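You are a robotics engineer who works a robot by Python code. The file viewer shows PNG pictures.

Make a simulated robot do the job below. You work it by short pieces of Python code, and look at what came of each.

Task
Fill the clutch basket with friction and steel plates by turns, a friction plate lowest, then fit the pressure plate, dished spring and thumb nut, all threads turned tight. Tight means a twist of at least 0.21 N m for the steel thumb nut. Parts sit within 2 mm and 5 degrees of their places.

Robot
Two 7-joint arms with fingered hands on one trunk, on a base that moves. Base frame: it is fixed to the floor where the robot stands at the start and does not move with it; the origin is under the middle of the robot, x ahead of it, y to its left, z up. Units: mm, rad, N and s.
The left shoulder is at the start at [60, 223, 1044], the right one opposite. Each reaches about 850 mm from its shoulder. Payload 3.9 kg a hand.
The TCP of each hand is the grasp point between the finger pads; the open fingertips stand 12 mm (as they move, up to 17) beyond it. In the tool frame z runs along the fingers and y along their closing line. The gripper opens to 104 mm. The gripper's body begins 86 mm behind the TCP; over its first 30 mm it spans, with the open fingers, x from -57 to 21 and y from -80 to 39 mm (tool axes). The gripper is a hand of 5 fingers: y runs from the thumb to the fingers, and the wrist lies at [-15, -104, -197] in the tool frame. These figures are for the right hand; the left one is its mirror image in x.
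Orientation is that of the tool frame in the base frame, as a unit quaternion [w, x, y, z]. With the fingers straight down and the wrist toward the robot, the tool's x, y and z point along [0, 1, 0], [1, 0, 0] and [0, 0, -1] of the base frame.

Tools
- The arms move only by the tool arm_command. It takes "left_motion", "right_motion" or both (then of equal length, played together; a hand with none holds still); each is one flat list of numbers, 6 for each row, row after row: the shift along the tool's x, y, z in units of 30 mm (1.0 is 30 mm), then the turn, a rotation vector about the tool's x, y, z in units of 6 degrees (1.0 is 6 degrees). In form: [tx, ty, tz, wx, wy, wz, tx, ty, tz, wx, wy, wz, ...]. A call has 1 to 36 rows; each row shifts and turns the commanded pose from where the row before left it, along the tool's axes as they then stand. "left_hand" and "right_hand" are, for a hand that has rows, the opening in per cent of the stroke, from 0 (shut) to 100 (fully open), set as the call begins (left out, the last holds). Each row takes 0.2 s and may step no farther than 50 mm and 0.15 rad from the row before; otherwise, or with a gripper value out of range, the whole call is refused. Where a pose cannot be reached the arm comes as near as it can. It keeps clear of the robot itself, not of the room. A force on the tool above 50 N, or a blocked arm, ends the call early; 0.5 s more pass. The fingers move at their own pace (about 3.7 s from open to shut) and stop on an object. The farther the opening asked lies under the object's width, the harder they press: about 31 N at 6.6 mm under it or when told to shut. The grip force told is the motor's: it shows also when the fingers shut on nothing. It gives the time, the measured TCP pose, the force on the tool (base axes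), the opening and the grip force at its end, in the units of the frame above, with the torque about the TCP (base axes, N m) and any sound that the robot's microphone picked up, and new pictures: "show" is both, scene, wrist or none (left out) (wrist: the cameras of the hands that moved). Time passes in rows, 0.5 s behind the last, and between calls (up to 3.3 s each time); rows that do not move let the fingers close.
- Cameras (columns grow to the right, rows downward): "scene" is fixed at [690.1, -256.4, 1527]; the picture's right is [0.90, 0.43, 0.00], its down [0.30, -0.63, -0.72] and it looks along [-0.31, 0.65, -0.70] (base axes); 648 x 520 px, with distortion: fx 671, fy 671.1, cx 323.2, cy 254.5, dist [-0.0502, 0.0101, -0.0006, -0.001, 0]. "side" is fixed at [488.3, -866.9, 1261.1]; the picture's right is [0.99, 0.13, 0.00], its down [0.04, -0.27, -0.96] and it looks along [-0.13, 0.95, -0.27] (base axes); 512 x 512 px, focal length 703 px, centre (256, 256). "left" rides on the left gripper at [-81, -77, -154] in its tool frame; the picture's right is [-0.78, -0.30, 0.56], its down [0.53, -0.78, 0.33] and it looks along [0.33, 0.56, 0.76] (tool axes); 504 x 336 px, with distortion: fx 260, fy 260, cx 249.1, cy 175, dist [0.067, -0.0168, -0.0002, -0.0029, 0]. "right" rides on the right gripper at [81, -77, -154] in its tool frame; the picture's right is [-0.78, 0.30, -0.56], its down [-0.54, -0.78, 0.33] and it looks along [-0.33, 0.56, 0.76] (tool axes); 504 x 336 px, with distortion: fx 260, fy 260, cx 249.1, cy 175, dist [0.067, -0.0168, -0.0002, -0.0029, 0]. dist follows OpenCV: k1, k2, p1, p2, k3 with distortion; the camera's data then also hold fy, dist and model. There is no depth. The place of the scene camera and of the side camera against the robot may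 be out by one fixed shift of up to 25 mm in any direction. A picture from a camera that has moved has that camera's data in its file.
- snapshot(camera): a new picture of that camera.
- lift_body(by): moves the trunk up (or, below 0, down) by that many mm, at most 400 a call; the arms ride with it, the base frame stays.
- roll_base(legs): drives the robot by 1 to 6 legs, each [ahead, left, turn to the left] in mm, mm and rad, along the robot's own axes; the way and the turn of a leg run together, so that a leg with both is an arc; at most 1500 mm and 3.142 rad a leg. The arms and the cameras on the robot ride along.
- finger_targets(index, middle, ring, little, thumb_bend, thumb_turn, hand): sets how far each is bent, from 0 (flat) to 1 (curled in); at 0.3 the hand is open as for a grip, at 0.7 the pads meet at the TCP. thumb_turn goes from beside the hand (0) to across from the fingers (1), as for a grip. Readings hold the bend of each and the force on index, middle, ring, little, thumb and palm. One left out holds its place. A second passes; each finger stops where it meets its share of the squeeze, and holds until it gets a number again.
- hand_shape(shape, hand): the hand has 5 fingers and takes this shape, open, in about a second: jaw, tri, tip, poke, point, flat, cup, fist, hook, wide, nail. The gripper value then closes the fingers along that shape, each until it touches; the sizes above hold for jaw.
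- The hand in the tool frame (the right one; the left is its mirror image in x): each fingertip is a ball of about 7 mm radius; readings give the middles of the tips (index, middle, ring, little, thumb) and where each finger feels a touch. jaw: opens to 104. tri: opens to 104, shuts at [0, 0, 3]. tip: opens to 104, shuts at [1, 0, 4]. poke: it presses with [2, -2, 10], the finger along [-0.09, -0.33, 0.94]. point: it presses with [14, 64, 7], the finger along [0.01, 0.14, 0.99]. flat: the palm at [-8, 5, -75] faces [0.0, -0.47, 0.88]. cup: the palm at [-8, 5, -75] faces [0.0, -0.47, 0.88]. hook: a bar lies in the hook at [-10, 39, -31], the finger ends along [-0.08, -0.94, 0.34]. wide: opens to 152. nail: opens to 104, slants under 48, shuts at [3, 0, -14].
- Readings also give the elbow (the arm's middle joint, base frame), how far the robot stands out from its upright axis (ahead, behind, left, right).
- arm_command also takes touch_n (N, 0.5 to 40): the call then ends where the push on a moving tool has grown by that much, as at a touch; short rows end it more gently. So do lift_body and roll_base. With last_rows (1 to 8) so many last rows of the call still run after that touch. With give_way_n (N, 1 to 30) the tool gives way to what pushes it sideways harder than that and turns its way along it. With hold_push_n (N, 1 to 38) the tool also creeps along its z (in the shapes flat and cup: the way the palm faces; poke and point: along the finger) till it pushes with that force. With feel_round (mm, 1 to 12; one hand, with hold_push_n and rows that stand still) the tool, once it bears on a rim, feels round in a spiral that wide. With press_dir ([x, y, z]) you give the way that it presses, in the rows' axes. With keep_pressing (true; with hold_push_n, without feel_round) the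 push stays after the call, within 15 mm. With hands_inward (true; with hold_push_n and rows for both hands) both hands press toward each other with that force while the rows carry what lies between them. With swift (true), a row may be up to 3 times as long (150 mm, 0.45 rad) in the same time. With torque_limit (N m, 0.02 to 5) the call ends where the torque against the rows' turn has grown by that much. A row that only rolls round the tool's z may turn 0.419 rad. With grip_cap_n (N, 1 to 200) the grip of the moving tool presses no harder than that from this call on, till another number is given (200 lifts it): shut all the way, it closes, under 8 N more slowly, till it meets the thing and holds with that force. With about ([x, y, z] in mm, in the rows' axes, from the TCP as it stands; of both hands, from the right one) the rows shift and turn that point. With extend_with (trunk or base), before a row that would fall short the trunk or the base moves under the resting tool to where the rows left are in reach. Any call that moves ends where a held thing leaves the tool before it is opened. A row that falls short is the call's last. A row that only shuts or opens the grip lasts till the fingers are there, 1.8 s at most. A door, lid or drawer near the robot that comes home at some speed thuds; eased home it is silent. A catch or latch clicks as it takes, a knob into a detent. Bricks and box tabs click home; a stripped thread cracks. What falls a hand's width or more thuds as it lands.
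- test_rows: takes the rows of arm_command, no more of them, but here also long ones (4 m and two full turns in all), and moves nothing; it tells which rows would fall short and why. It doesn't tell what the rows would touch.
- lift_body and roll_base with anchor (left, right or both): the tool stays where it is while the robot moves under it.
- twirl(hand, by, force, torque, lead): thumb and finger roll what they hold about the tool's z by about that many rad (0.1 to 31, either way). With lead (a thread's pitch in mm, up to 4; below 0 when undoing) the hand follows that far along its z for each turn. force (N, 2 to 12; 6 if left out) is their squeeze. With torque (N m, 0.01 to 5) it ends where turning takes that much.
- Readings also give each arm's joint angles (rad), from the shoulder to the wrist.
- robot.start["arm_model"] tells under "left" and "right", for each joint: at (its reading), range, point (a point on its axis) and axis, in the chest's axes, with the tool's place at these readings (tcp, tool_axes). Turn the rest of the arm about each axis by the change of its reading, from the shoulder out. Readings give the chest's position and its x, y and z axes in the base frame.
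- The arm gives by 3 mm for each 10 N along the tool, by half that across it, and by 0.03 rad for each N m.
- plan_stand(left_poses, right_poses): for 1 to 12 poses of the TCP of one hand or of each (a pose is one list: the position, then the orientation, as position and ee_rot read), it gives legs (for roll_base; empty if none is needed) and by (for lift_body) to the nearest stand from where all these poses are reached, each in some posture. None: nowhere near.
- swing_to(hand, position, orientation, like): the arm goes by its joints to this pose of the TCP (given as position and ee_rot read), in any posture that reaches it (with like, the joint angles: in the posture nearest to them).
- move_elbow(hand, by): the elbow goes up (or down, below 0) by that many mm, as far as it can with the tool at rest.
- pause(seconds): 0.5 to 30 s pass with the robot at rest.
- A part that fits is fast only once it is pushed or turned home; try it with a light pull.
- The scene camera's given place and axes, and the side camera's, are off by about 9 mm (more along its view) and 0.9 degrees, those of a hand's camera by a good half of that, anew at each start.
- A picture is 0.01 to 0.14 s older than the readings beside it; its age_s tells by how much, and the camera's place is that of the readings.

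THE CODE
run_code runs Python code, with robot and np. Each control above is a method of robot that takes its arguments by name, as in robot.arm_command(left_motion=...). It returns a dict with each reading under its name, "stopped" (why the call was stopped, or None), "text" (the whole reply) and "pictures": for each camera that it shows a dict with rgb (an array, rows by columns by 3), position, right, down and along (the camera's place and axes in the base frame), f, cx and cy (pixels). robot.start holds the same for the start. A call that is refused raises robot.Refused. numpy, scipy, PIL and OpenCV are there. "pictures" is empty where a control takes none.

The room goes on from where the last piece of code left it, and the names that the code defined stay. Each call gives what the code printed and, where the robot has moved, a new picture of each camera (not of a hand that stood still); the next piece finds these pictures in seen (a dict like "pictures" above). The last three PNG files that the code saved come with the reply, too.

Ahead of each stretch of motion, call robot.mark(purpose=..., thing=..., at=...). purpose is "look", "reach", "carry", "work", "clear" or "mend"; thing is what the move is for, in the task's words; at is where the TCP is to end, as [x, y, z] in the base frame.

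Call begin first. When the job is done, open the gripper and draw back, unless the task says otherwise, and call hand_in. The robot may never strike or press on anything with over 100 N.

Request:
begin()

```text
The code runs in /workdir/runs/start0.
clock: 0.0
left_position: [379.0, 470.8, 1091.5]
left_ee_rot: [-0.001, 0.708, 0.706, -0.001]
left_wrist_force: [0.3, 0.1, 0.0]
left_ft_torque: [-0.01, 0.0, -0.01]
left_gripper_width: 103.6
left_finger_force: 0.0
left_shape: jaw
left_bend: [0.3, 0.3, 0.3, 0.3, 0.3, 0.97]
left_finger forces: [0.0, 0.0, 0.0, 0.0, 0.1, 0.0]
left_fingertips: [[-5.9, 57.8, 2.1], [10.9, 58.3, 3.7], [28.5, 59.6, -0.1], [43.1, 56.9, -19.2], [-0.6, -59.4, 1.9]]
left_joint angles: [0.323, 1.625, 0.688, 1.841, 1.663, -1.738, 0.305]
left_elbow: [70.1, 549.9, 1076.9]
right_position: [369.8, 9.0, 1091.8]
right_ee_rot: [0.0, 0.708, 0.706, -0.001]
right_wrist_force: [0.2, 0.2, 0.6]
right_ft_torque: [0.01, 0.0, 0.01]
right_gripper_width: 103.5
right_finger_force: 0.1
right_shape: jaw
right_bend: [0.3, 0.3, 0.3, 0.3, 0.3, 0.97]
right_finger forces: [0.0, 0.0, 0.1, 0.0, 0.0, 0.0]
right_fingertips: [[6.4, 57.7, 3.0], [-10.7, 58.5, 4.5], [-28.0, 59.1, -0.2], [-42.9, 56.6, -18.9], [-0.2, -59.1, 2.2]]
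right_joint angles: [2.197, 0.251, -1.117, 1.976, -1.595, 2.012, -1.466]
right_elbow: [346.3, -289.8, 1191.4]
trunk travel left (down, up): [-169.0, 222.0]
robot x, y, heading: [-0.9, 2.8, -0.001]
stands out: [456.0, 425.0, 617.0, 347.0]
chest position: [23.6, 6.7, 1051.4]
chest axes: [[0.9839, -0.0026, -0.1786], [0.0016, 1.0, -0.0061], [0.1786, 0.0057, 0.9839]]
at 0 s; pictures: scene, right, left, side
```

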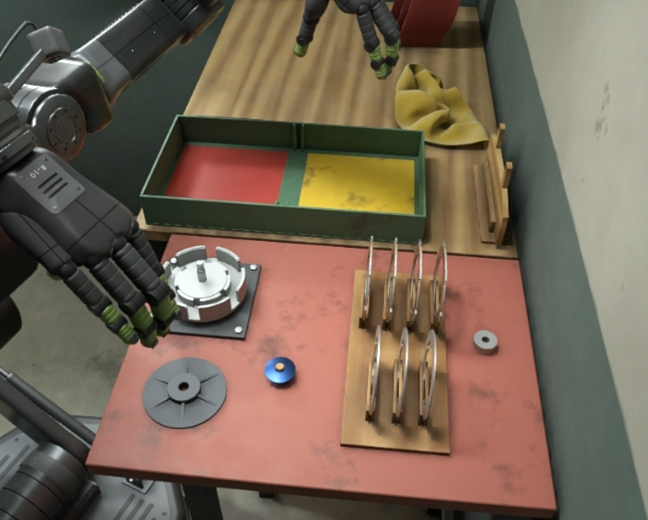

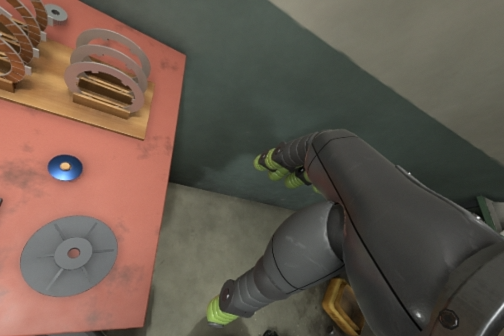

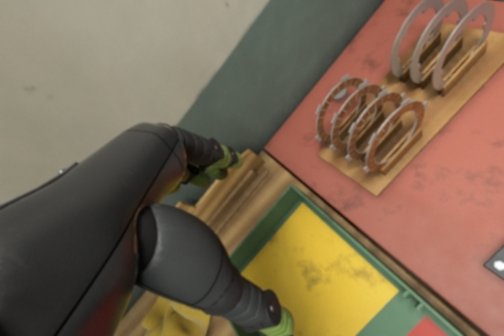

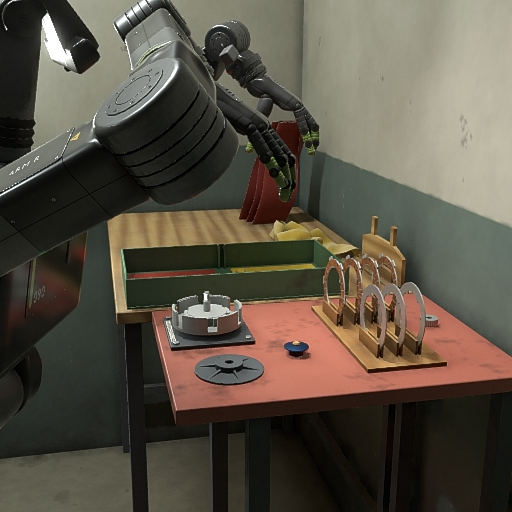

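```python
import cv2, json
from PIL import Image
st=robot.start
print(st.keys())
P0=st['pictures']
for k,p in P0.items():
    print(k,{a:(b if a!='rgb' else b.shape) for a,b in p.items()})
    Image.fromarray(p['rgb']).save(f's0_{k}.png')
print(st['arm_model'])
def crop(p,box,s,name):
    im=p['rgb'] if isinstance(p,dict) else p
    x0,y0,x1,y1=box
    c=cv2.resize(im[y0:y1,x0:x1],None,fx=s,fy=s,interpolation=cv2.INTER_CUBIC)
    Image.fromarray(c).save(name)
crop(P0['scene'],(130,225,330,445),5,'a.png')
crop(P0['scene'],(325,225,525,465),5,'b.png')
crop(P0['side'],(150,240,460,400),5,'c.png')
```

```text
dict_keys(['stopped', 'text', 'clock', 'left_position', 'left_ee_rot', 'left_wrist_force', 'left_ft_torque', 'left_gripper_width', 'left_finger_force', 'left_shape', 'left_bend', 'left_finger forces', 'left_fingertips', 'left_joint angles', 'left_elbow', 'right_position', 'right_ee_rot', 'right_wrist_force', 'right_ft_torque', 'right_gripper_width', 'right_finger_force', 'right_shape', 'right_bend', 'right_finger forces', 'right_fingertips', 'right_joint angles', 'right_elbow', 'trunk travel left (down, up)', 'robot x, y, heading', 'stands out', 'chest position', 'chest axes', 'pictures', 'arm_model'])
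scene {'position': array([ 690.1, -256.4, 1527. ]), 'right': array([0.9022, 0.4313, 0.    ]), 'down': array([ 0.2999, -0.6273, -0.7187]), 'along': array([-0.31  ,  0.6484, -0.6953]), 'f': 671.0, 'cx': 323.2, 'cy': 254.5, 'fy': 671.1, 'dist': array([-0.0502,  0.0101, -0.0006, -0.001 ,  0.    ]), 'model': 'radial', 'age_s': 0.028, 'rgb': (520, 648, 3)}
right {'position': array([ 291.9,   91.6, 1248.1]), 'right': array([ 0.2964, -0.7758,  0.5571]), 'down': array([-0.777 , -0.5351, -0.3316]), 'along': array([ 0.5554, -0.3346, -0.7614]), 'f': 260.0, 'cx': 249.1, 'cy': 175.0, 'fy': 260.0, 'dist': array([ 0.067 , -0.0168, -0.0002, -0.0029,  0.    ]), 'model': 'radial', 'age_s': 0.033, 'rgb': (336, 504, 3)}
left {'position': array([ 302.3,  388.8, 1245.3]), 'right': array([-0.2998, -0.7765, -0.5542]), 'down': array([-0.7755,  0.5367, -0.3325]), 'along': array([ 0.5556,  0.3301, -0.7631]), 'f': 260.0, 'cx': 249.1, 'cy': 175.0, 'fy': 260.0, 'dist': array([ 0.067 , -0.0168, -0.0002, -0.0029,  0.    ]), 'model': 'radial', 'age_s': 0.024, 'rgb': (336, 504, 3)}
side {'position': array([ 488.3, -866.9, 1261.1]), 'right': array([0.9914, 0.1307, 0.    ]), 'down': array([ 0.0351, -0.2666, -0.9632]), 'along': array([-0.1259,  0.9549, -0.2689]), 'f': 703.4, 'cx': 256.0, 'cy': 256.0, 'age_s': 0.043, 'rgb': (512, 512, 3)}
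{'left': {'at': [0.32289, 1.62473, 0.68801, 1.8415, 1.66295, -1.73817, 0.30491], 'range': [[-1.15192, 2.96706], [-0.40143, 2.56563], [-2.56563, 2.56563], [0.03491, 2.51327], [-2.86234, 2.86234], [-2.00713, 2.00713], [-3.00197, 3.00197]], 'point': [[36.2, 147.2, 0.6], [36.1, 216.7, 1.0], [34.3, 314.8, 6.6], [40.7, 542.9, 36.6], [92.9, 532.5, 119.9], [198.6, 469.9, 284.8], [239.1, 470.5, 247.6]], 'axis': [[0.0011, -1.0, -0.006], [0.9472, -0.0009, 0.3206], [0.0184, -0.9982, -0.057], [0.8487, 0.0457, -0.5268], [-0.5141, 0.3042, -0.8019], [-0.2013, -0.9517, -0.232], [-0.7364, -0.0092, 0.6765]], 'slides': [False, False, False, False, False, False, False], 'tcp': [337.1, 457.2, 109.5], 'tool_axes': [[-0.0019, 0.9999, 0.0115], [0.9835, -0.0002, 0.181], [0.181, 0.0117, -0.9834]]}, 'right': {'at': [2.19789, 0.2515, -1.11614, 1.97484, -1.59541, 2.01149, -1.4652], 'range': [[-1.15192, 2.96706], [-0.40143, 2.56563], [-2.56563, 2.56563], [0.03491, 2.51327], [-2.86234, 2.86234], [-2.00713, 2.00713], [-3.00197, 3.00197]], 'point': [[36.5, -159.9, -1.2], [36.6, -229.4, -1.7], [113.5, -254.1, 54.3], [291.4, -294.4, 194.8], [268.3, -205.5, 231.2], [190.1, -21.2, 278.1], [230.5, -20.7, 240.8]], 'axis': [[0.0011, -1.0, -0.006], [0.5896, 0.0055, -0.8077], [0.7826, -0.2514, 0.5696], [-0.6175, -0.4299, 0.6587], [-0.3806, 0.8962, 0.2281], [-0.6729, -0.0992, -0.733], [0.7361, 0.0089, -0.6769]], 'slides': [False, False, False, False, False, False, False], 'tcp': [328.4, -4.1, 103.1], 'tool_axes': [[-0.0023, 0.9999, 0.0105], [0.9836, 0.0004, 0.1805], [0.1805, 0.0108, -0.9835]]}}
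at 0 s; pictures: a.png, b.png, c.png
```

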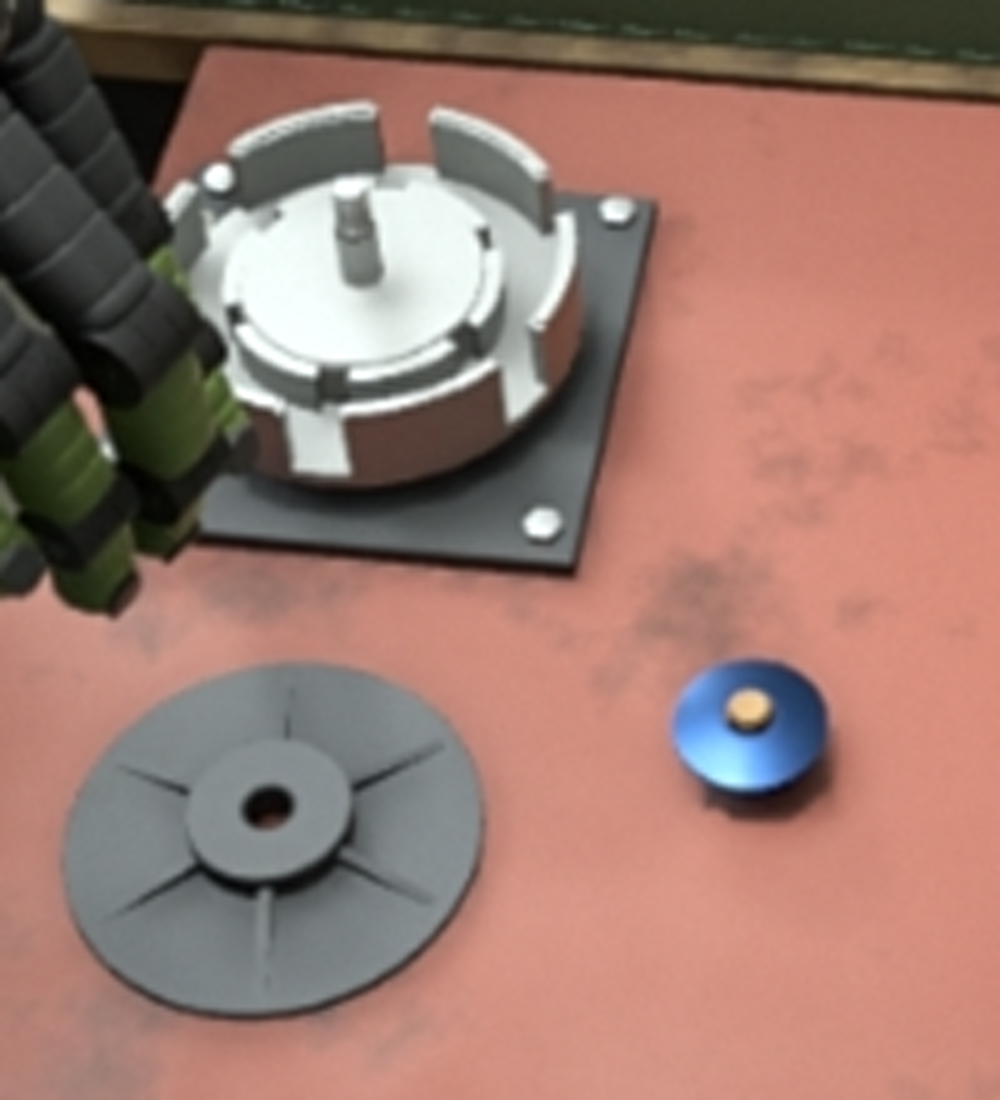

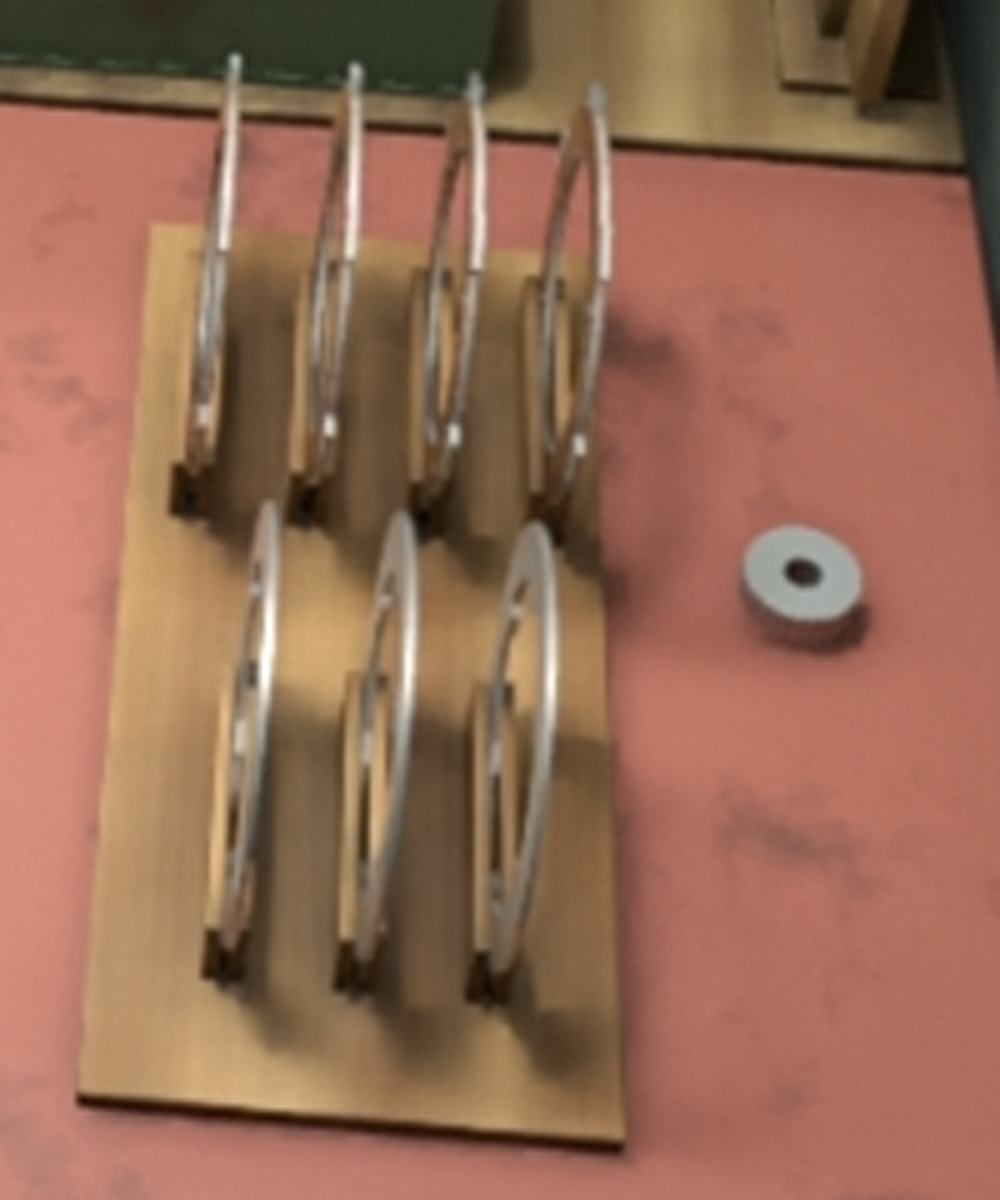

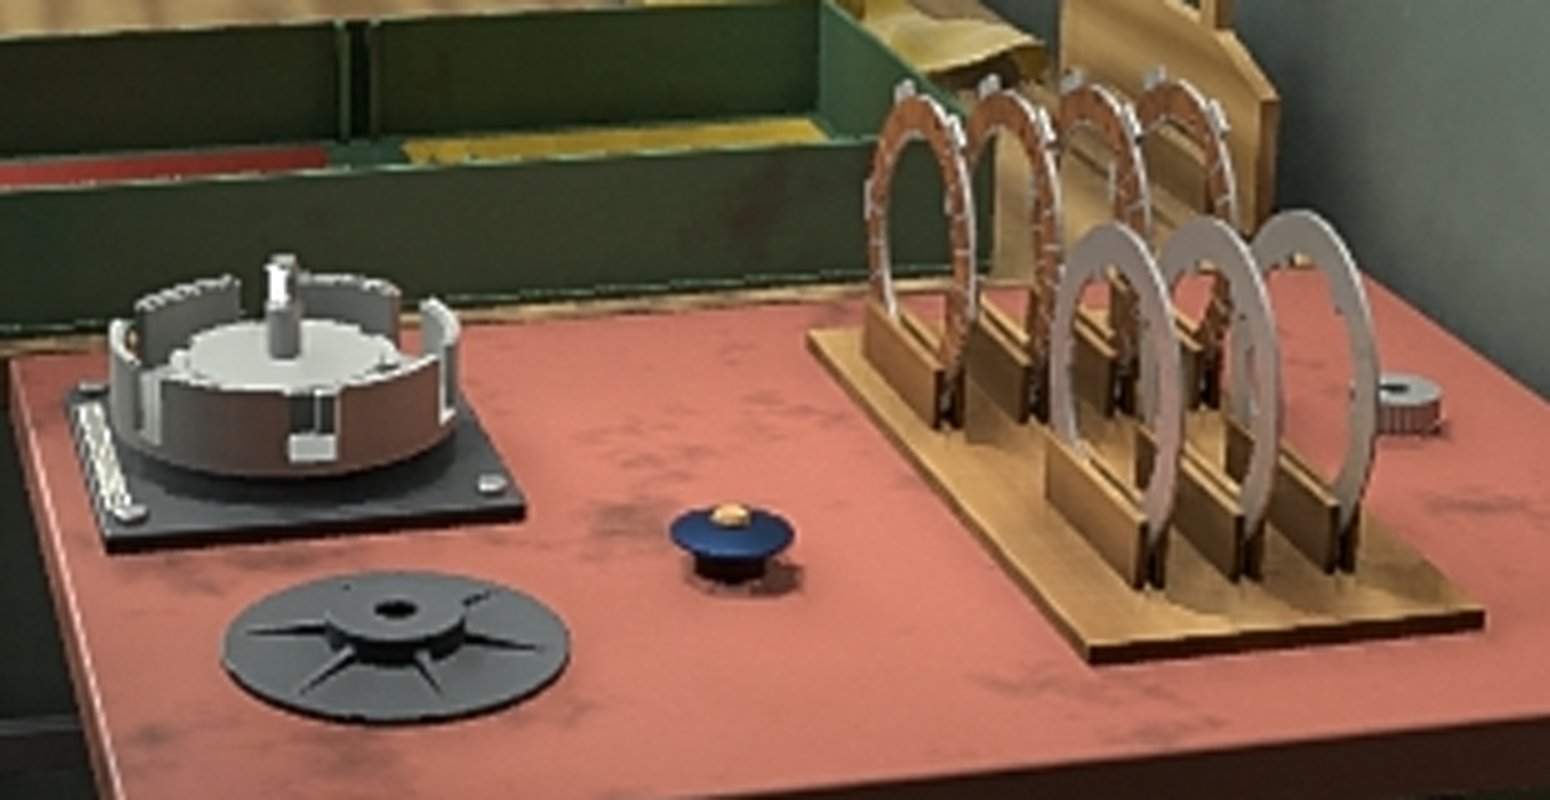

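```python
def avg(cam,n=6):
    ims=[]
    for i in range(n):
        r=robot.snapshot(camera=cam)
        p=r['pictures'][cam]; ims.append(p['rgb'].astype(float))
    p=dict(p); p['rgb']=np.clip(np.mean(ims,0)+0.5,0,255).astype(np.uint8); p['sd']=np.std(ims,0).mean()
    return p,r
A0={}
for c in ['scene','side','left','right']:
    A0[c],r=avg(c,4); print(c,A0[c]['sd'],r.get('clock'),list(r.keys())[:8])
crop(A0['right'],(0,0,190,310),4,'a.png')
crop(A0['left'],(300,0,504,200),6,'b.png')
crop(A0['side'],(300,240,460,380),8,'c.png')
```

```text
scene 0.6382987574191142 None ['stopped', 'text', 'taken', 'pictures']
side 0.6269879219080706 None ['stopped', 'text', 'taken', 'pictures']
left 6.118416356785018 None ['stopped', 'text', 'taken', 'pictures']
right 2.3577734001122295 None ['stopped', 'text', 'taken', 'pictures']
at 0 s; pictures: a.png, b.png, c.png
```

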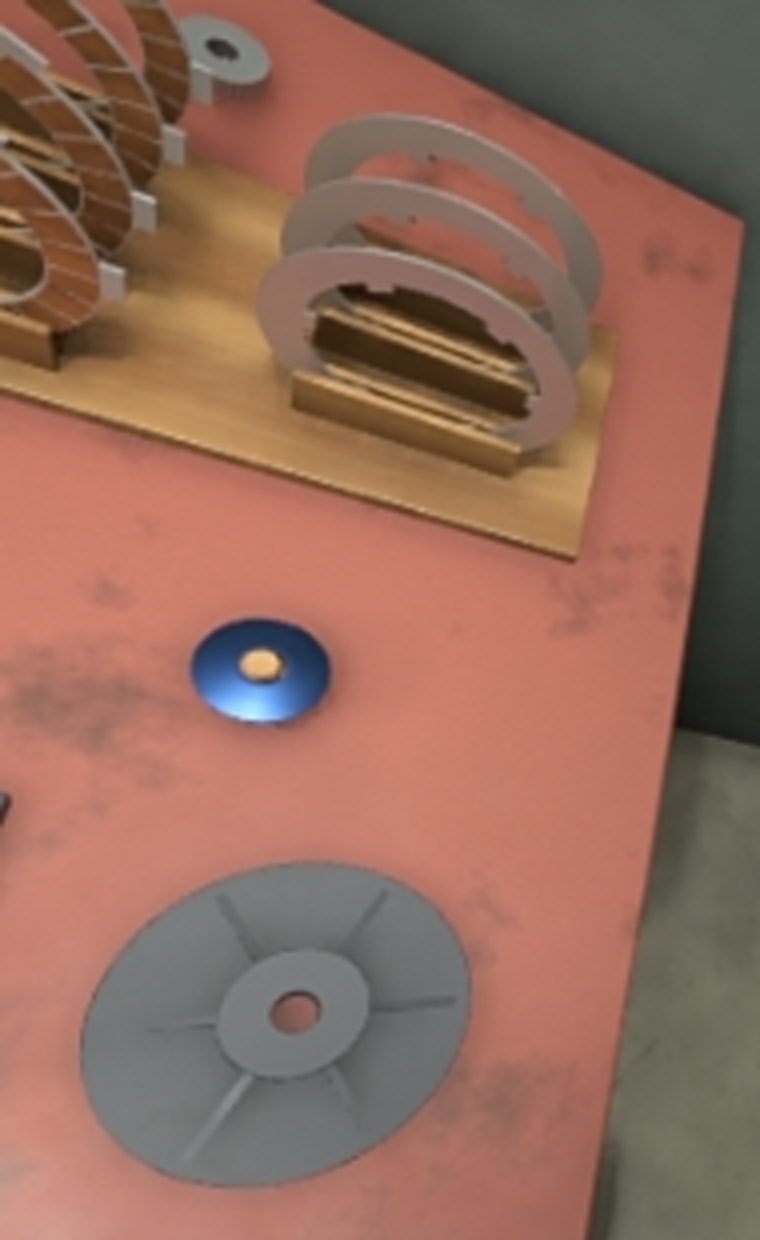

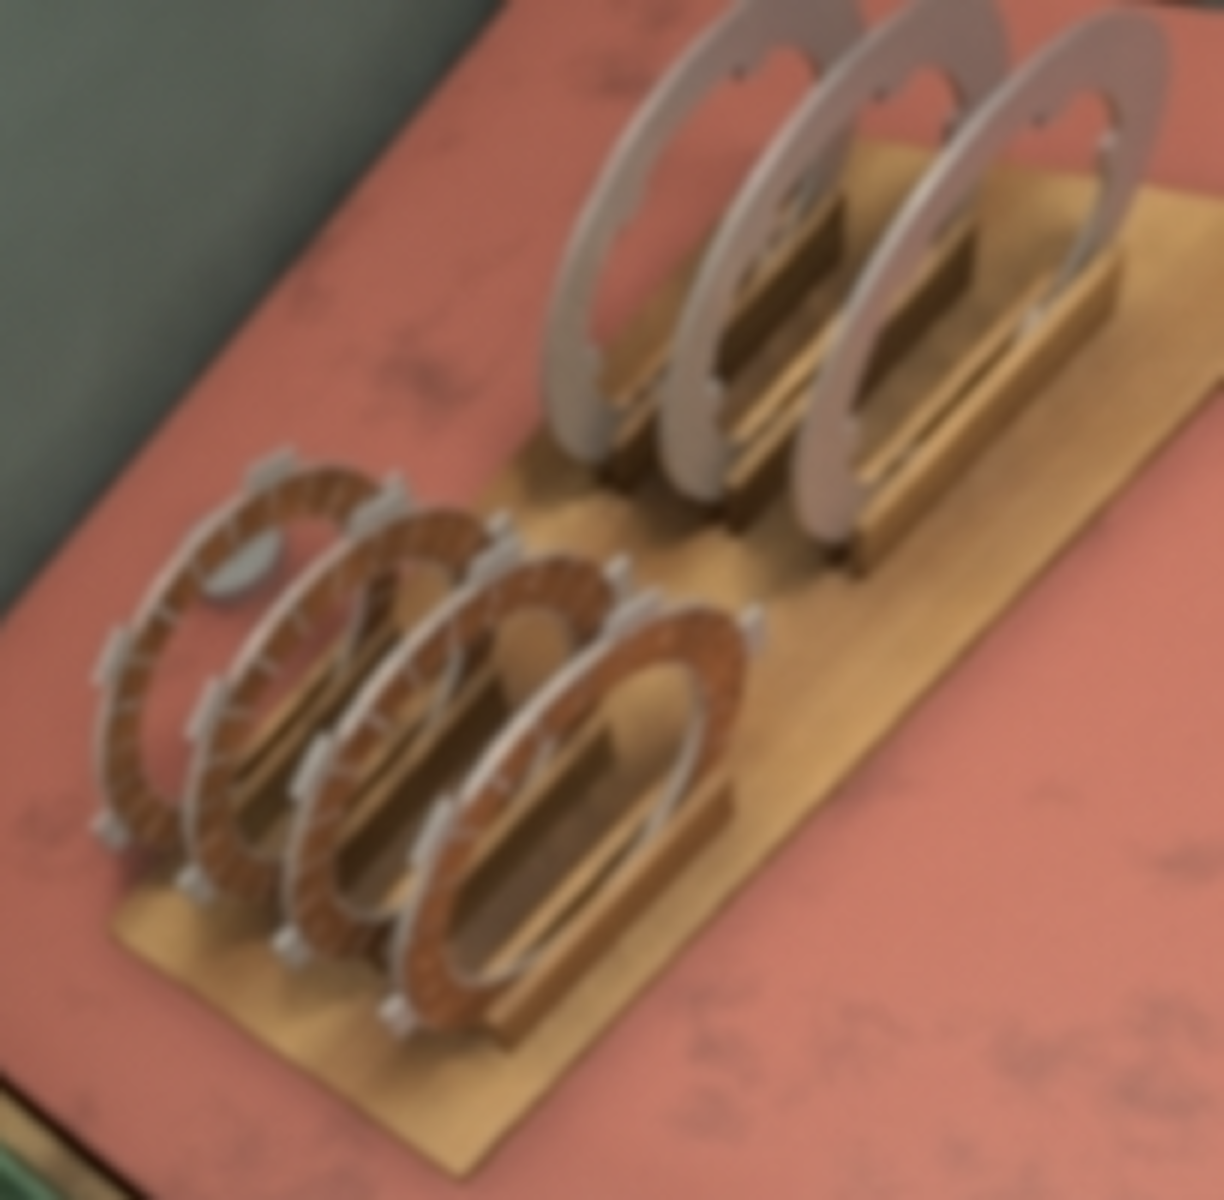

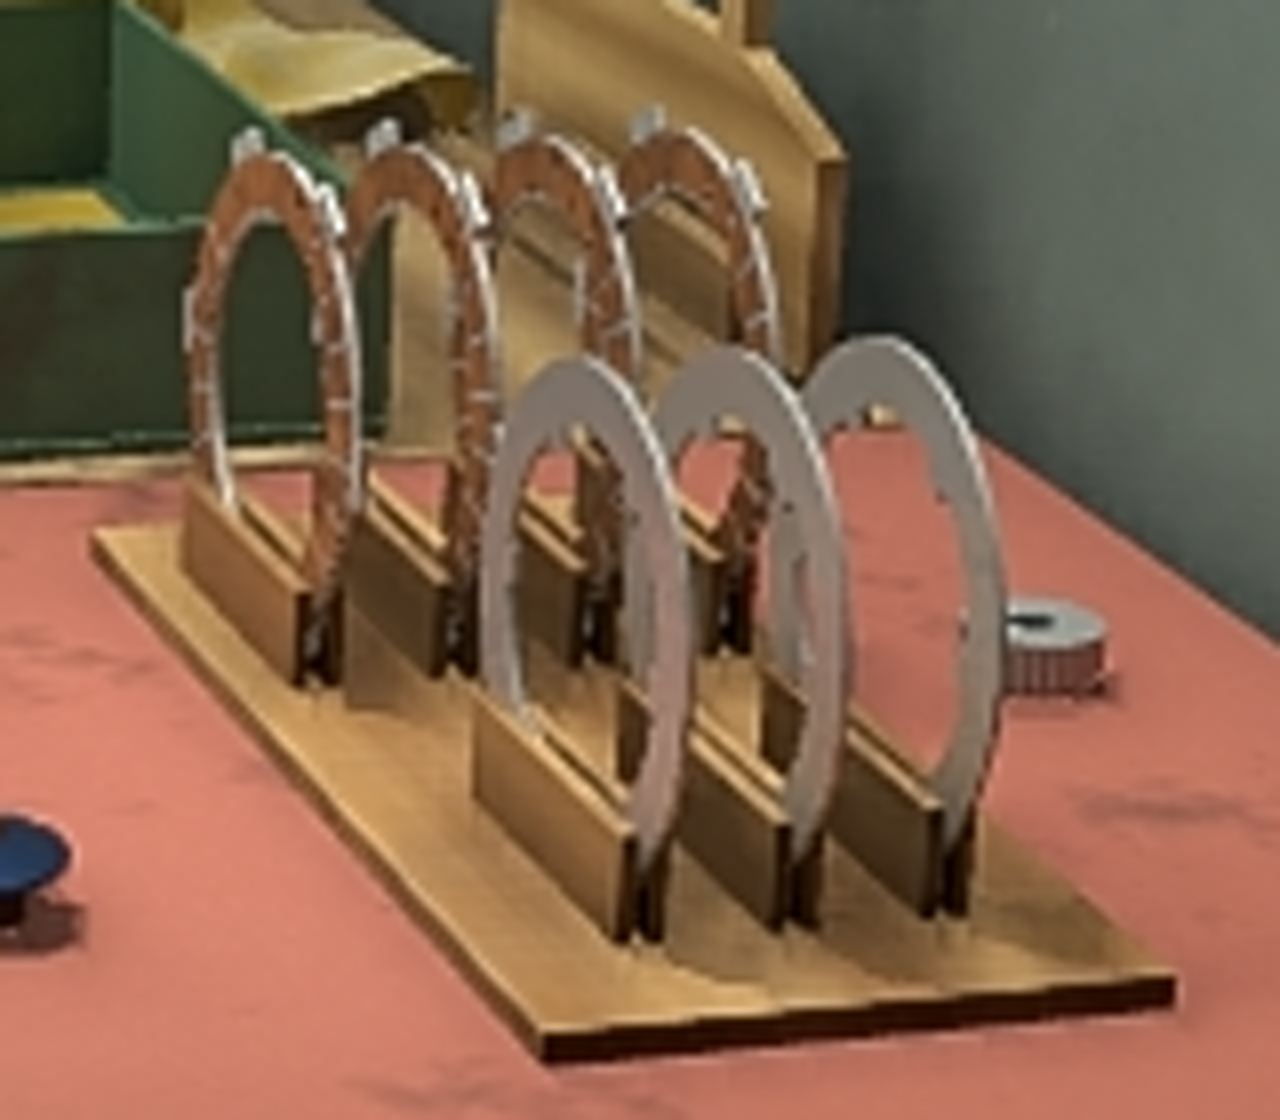

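```python
from scipy.spatial.transform import Rotation as Rot
from scipy.optimize import least_squares
np.set_printoptions(precision=2,suppress=True,linewidth=160)
def q2R(q): return Rot.from_quat([q[1],q[2],q[3],q[0]]).as_matrix()
def R2q(R):
    q=Rot.from_matrix(R).as_quat(); return [q[3],q[0],q[1],q[2]]
def camR(p):
    M=np.array([p['right'],p['down'],p['along']],float).T
    U,_,Vt=np.linalg.svd(M); return U@Vt
def proj(p,X):
    X=np.atleast_2d(np.array(X,float)); c=(X-p['position'])@camR(p)
    x=c[:,0]/c[:,2]; y=c[:,1]/c[:,2]
    if 'dist' in p:
        k1,k2,p1,p2,k3=p['dist']; r2=x*x+y*y; g=1+k1*r2+k2*r2**2+k3*r2**3
        x,y=x*g+2*p1*x*y+p2*(r2+2*x*x), y*g+p1*(r2+2*y*y)+2*p2*x*y
    return np.stack([p['f']*x+p['cx'],p.get('fy',p['f'])*y+p['cy']],1)
def ray(p,uv):
    K=np.array([[p['f'],0,p['cx']],[0,p.get('fy',p['f']),p['cy']],[0,0,1]])
    n=cv2.undistortPoints(np.array(uv,float).reshape(-1,1,2),K,np.array(p.get('dist',np.zeros(5)),float)).reshape(-1,2)
    d=np.c_[n,np.ones(len(n))]@camR(p).T
    d/=np.linalg.norm(d,axis=1)[:,None]
    return d[0] if np.ndim(uv)==1 else d
def onz(p,uv,z):
    d=np.atleast_2d(ray(p,uv)); t=(z-p['position'][2])/d[:,2]; X=p['position']+d*t[:,None]
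    return X[0] if np.ndim(uv)==1 else X
def tri(obs):
    A=np.zeros((3,3));b=np.zeros(3)
    for p,uv in obs:
        d=ray(p,uv); M=np.eye(3)-np.outer(d,d); A+=M; b+=M@p['position']
    X=np.linalg.solve(A,b)
    return X,[proj(p,X)[0]-uv for p,uv in obs]
def cp(o,s,u,v): return np.array([o[0]+(u+.5)/s-.5,o[1]+(v+.5)/s-.5])
sa=lambda u,v:cp((130,225),5,u,v); sb=lambda u,v:cp((325,225),5,u,v); sc=lambda u,v:cp((150,240),5,u,v)
rr=lambda u,v:cp((0,0),4,u,v); ll=lambda u,v:cp((300,0),6,u,v)
OBS={'pp':{'scene':sa(267,806),'side':sc(395,608),'right':rr(295,1011)},
'peg':{'scene':sa(749,706),'side':sc(731,510),'right':rr(261,663)},
'nut':{'scene':sb(803,571),'side':sc(1394,387),'right':rr(222,48)},
'rFL':{'scene':sb(78,1094),'side':sc(1089,648),'right':rr(576,556)},
'rFR':{'scene':sb(625,1138),'side':sc(1484,611),'right':rr(619,328)},
'rBL':{'scene':sb(151,223),'side':sc(808,332),'left':ll(462,1172)},
'bFR':{'scene':sa(576,565),'side':sc(524,505)},
'boltFR':{'scene':sa(541,522),'side':sc(491,482)},
'stud':{'scene':sa(350,188),'side':sc(283,260)},
}
for k,o in OBS.items():
    X,e=tri([(A0[c],uv) for c,uv in o.items()]); print(k,X,np.array(e).ravel())
def overlay(p,pts,box,s,name,col=(255,0,0),lines=None,rad=3):
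    x0,y0,x1,y1=box
    c=cv2.resize(p['rgb'][y0:y1,x0:x1],None,fx=s,fy=s,interpolation=cv2.INTER_CUBIC).copy()
    f=lambda X:((proj(p,X)-[x0,y0]+.5)*s-.5)
    if pts is not None and len(pts):
        for u in f(pts): cv2.circle(c,(int(round(u[0])),int(round(u[1]))),rad,col,-1)
    for L in (lines or []):
        cv2.polylines(c,[np.round(f(L)*16).astype(np.int32)],False,(0,255,255),1,cv2.LINE_AA,4)
    if name: Image.fromarray(c).save(name)
    return c
def tips(r,h): return np.array(r[h+'_position'])+np.array(r[h+'_fingertips'])@q2R(r[h+'_ee_rot']).T
T=np.r_[tips(st,'left'),tips(st,'right')]
overlay(A0['scene'],T,(0,0,430,380),3,'a.png')
overlay(A0['side'],T,(200,100,340,220),8,'b.png')
overlay(A0['right'],T[5:],(180,120,330,336),5,'c.png')
```

```text
pp [328.13  98.77 829.89] [ 0.08  5.75  5.75 -3.99 -7.27  8.11]
peg [421.97 172.68 836.56] [-1.46  5.44  4.43 -3.96 -6.28  3.63]
nut [642.08 330.24 829.71] [-2.86  5.82  2.88 -3.27 -4.99 -1.3 ]
rFL [532.19 116.19 821.08] [-1.46  4.51  3.66 -3.99 -3.45  2.25]
rFR [651.73 160.31 820.63] [-1.43  4.57  2.8  -3.99 -2.87  1.33]
rBL [434.29 387.11 821.25] [ 0.17  3.53  3.5  -3.49  3.07  5.14]
bFR [342.49 221.09 807.16] [-0.22 -0.19  0.2   0.12]
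boltFR [330.04 225.54 813.41] [ 0.2   0.18 -0.19 -0.12]
stud [252.66 263.19 876.06] [ 0.05  0.04 -0.04 -0.03]
at 0 s; pictures: a.png, b.png, c.png
```

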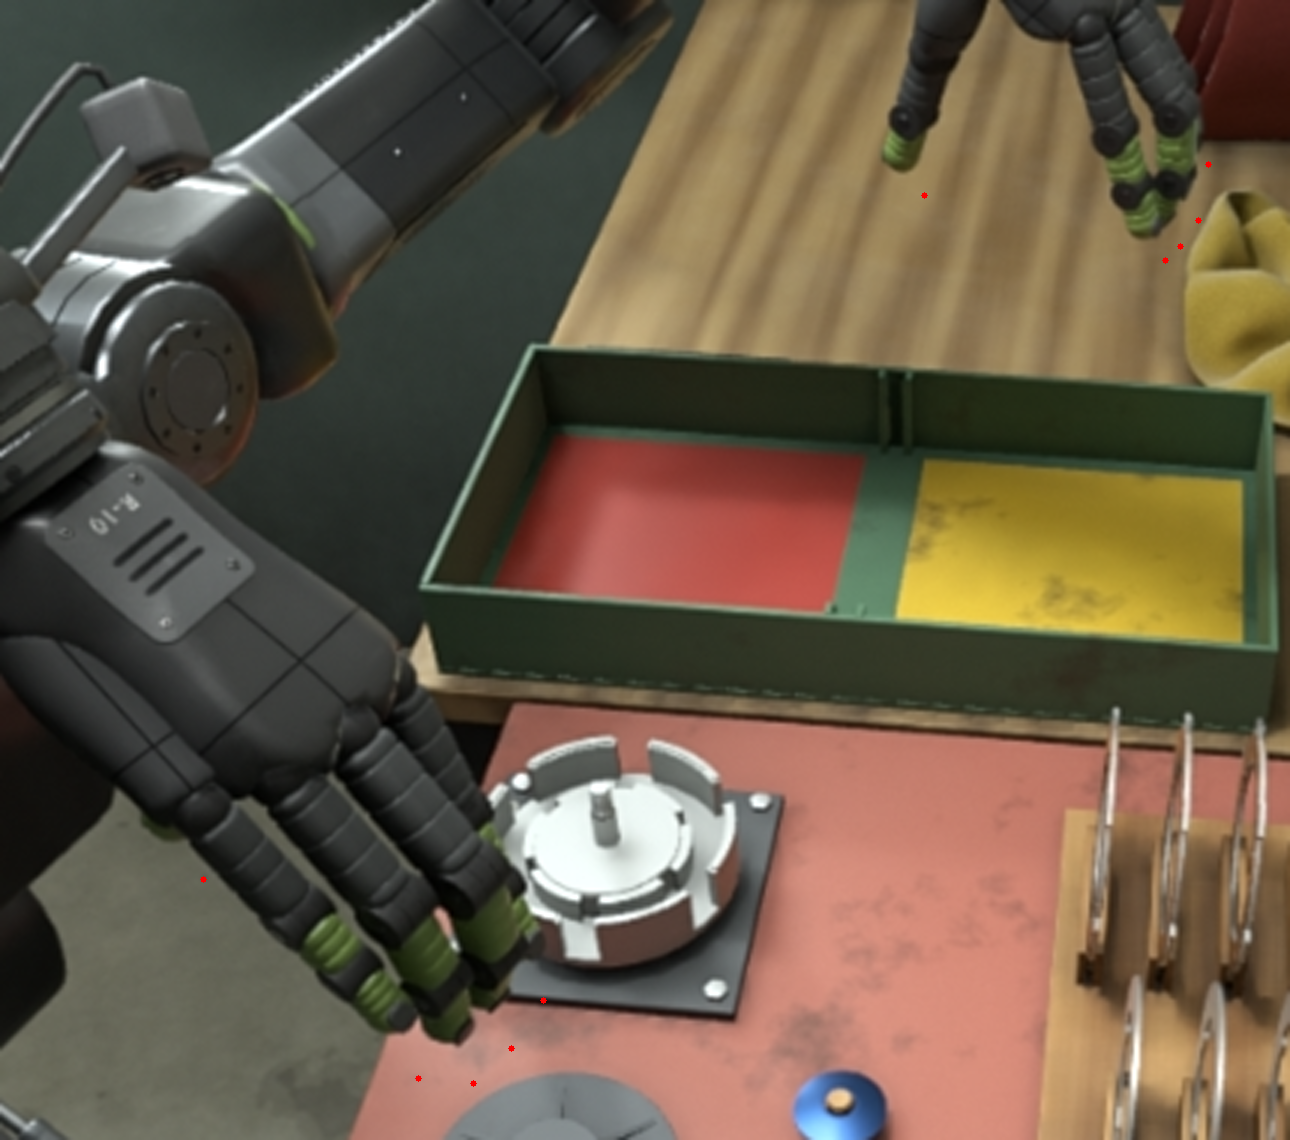

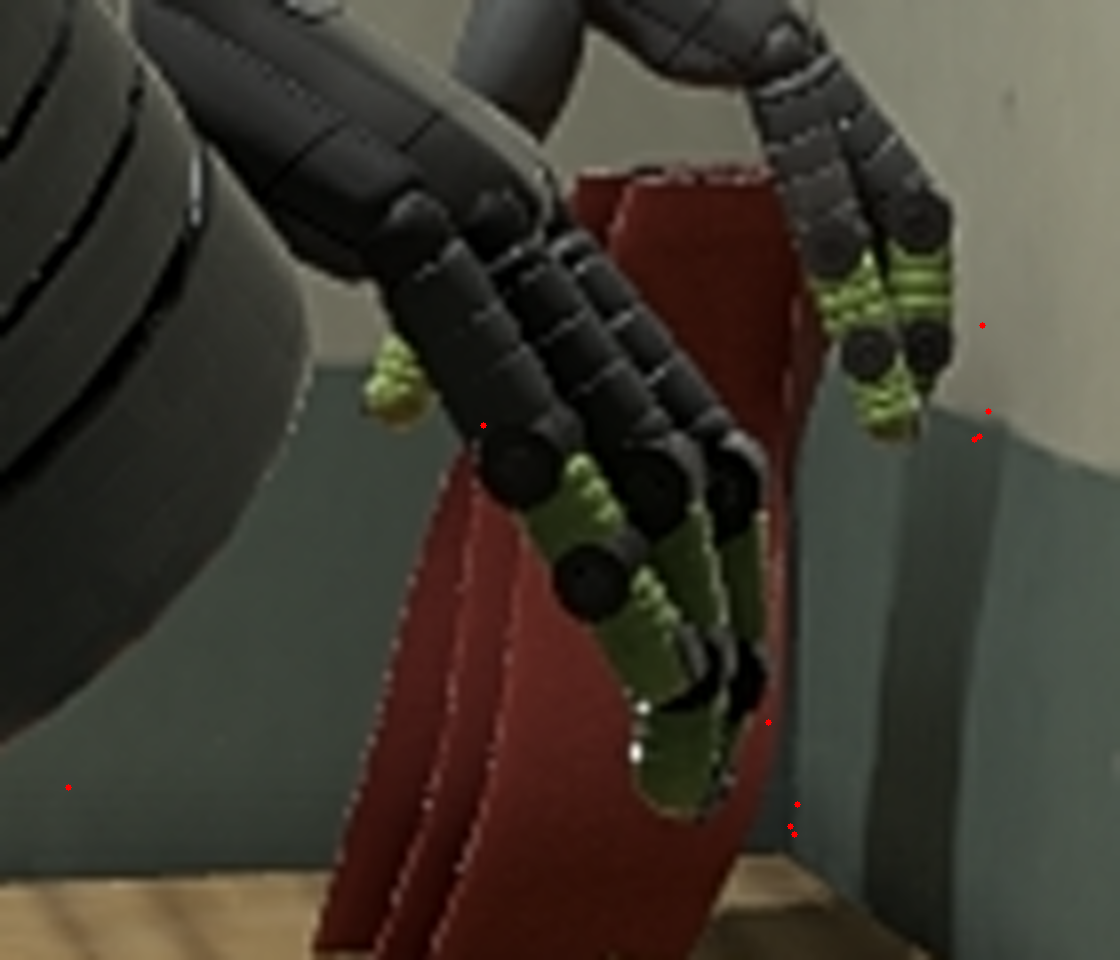

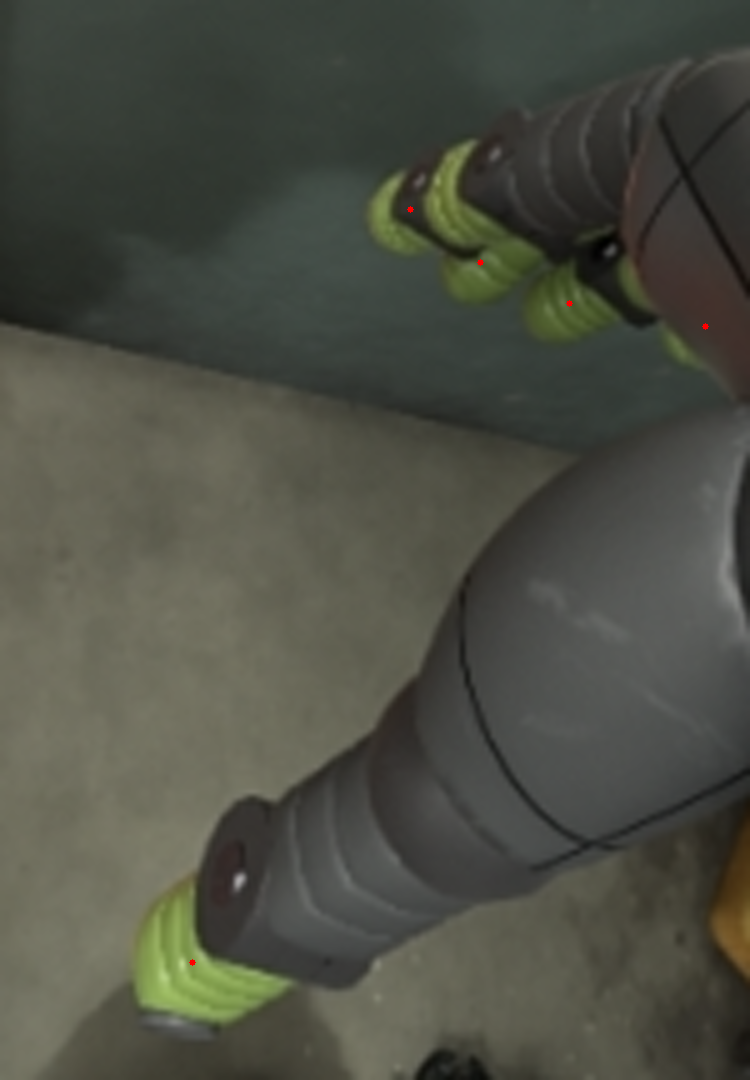

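```python
overlay(A0['left'],T[:5],(150,100,504,336),4,'a.png')
crop(A0['side'],(100,200,512,440),4,'b.png')
crop(A0['scene'],(70,90,570,520),3,'c.png')
```

```text
at 0 s; pictures: a.png, b.png, c.png
```

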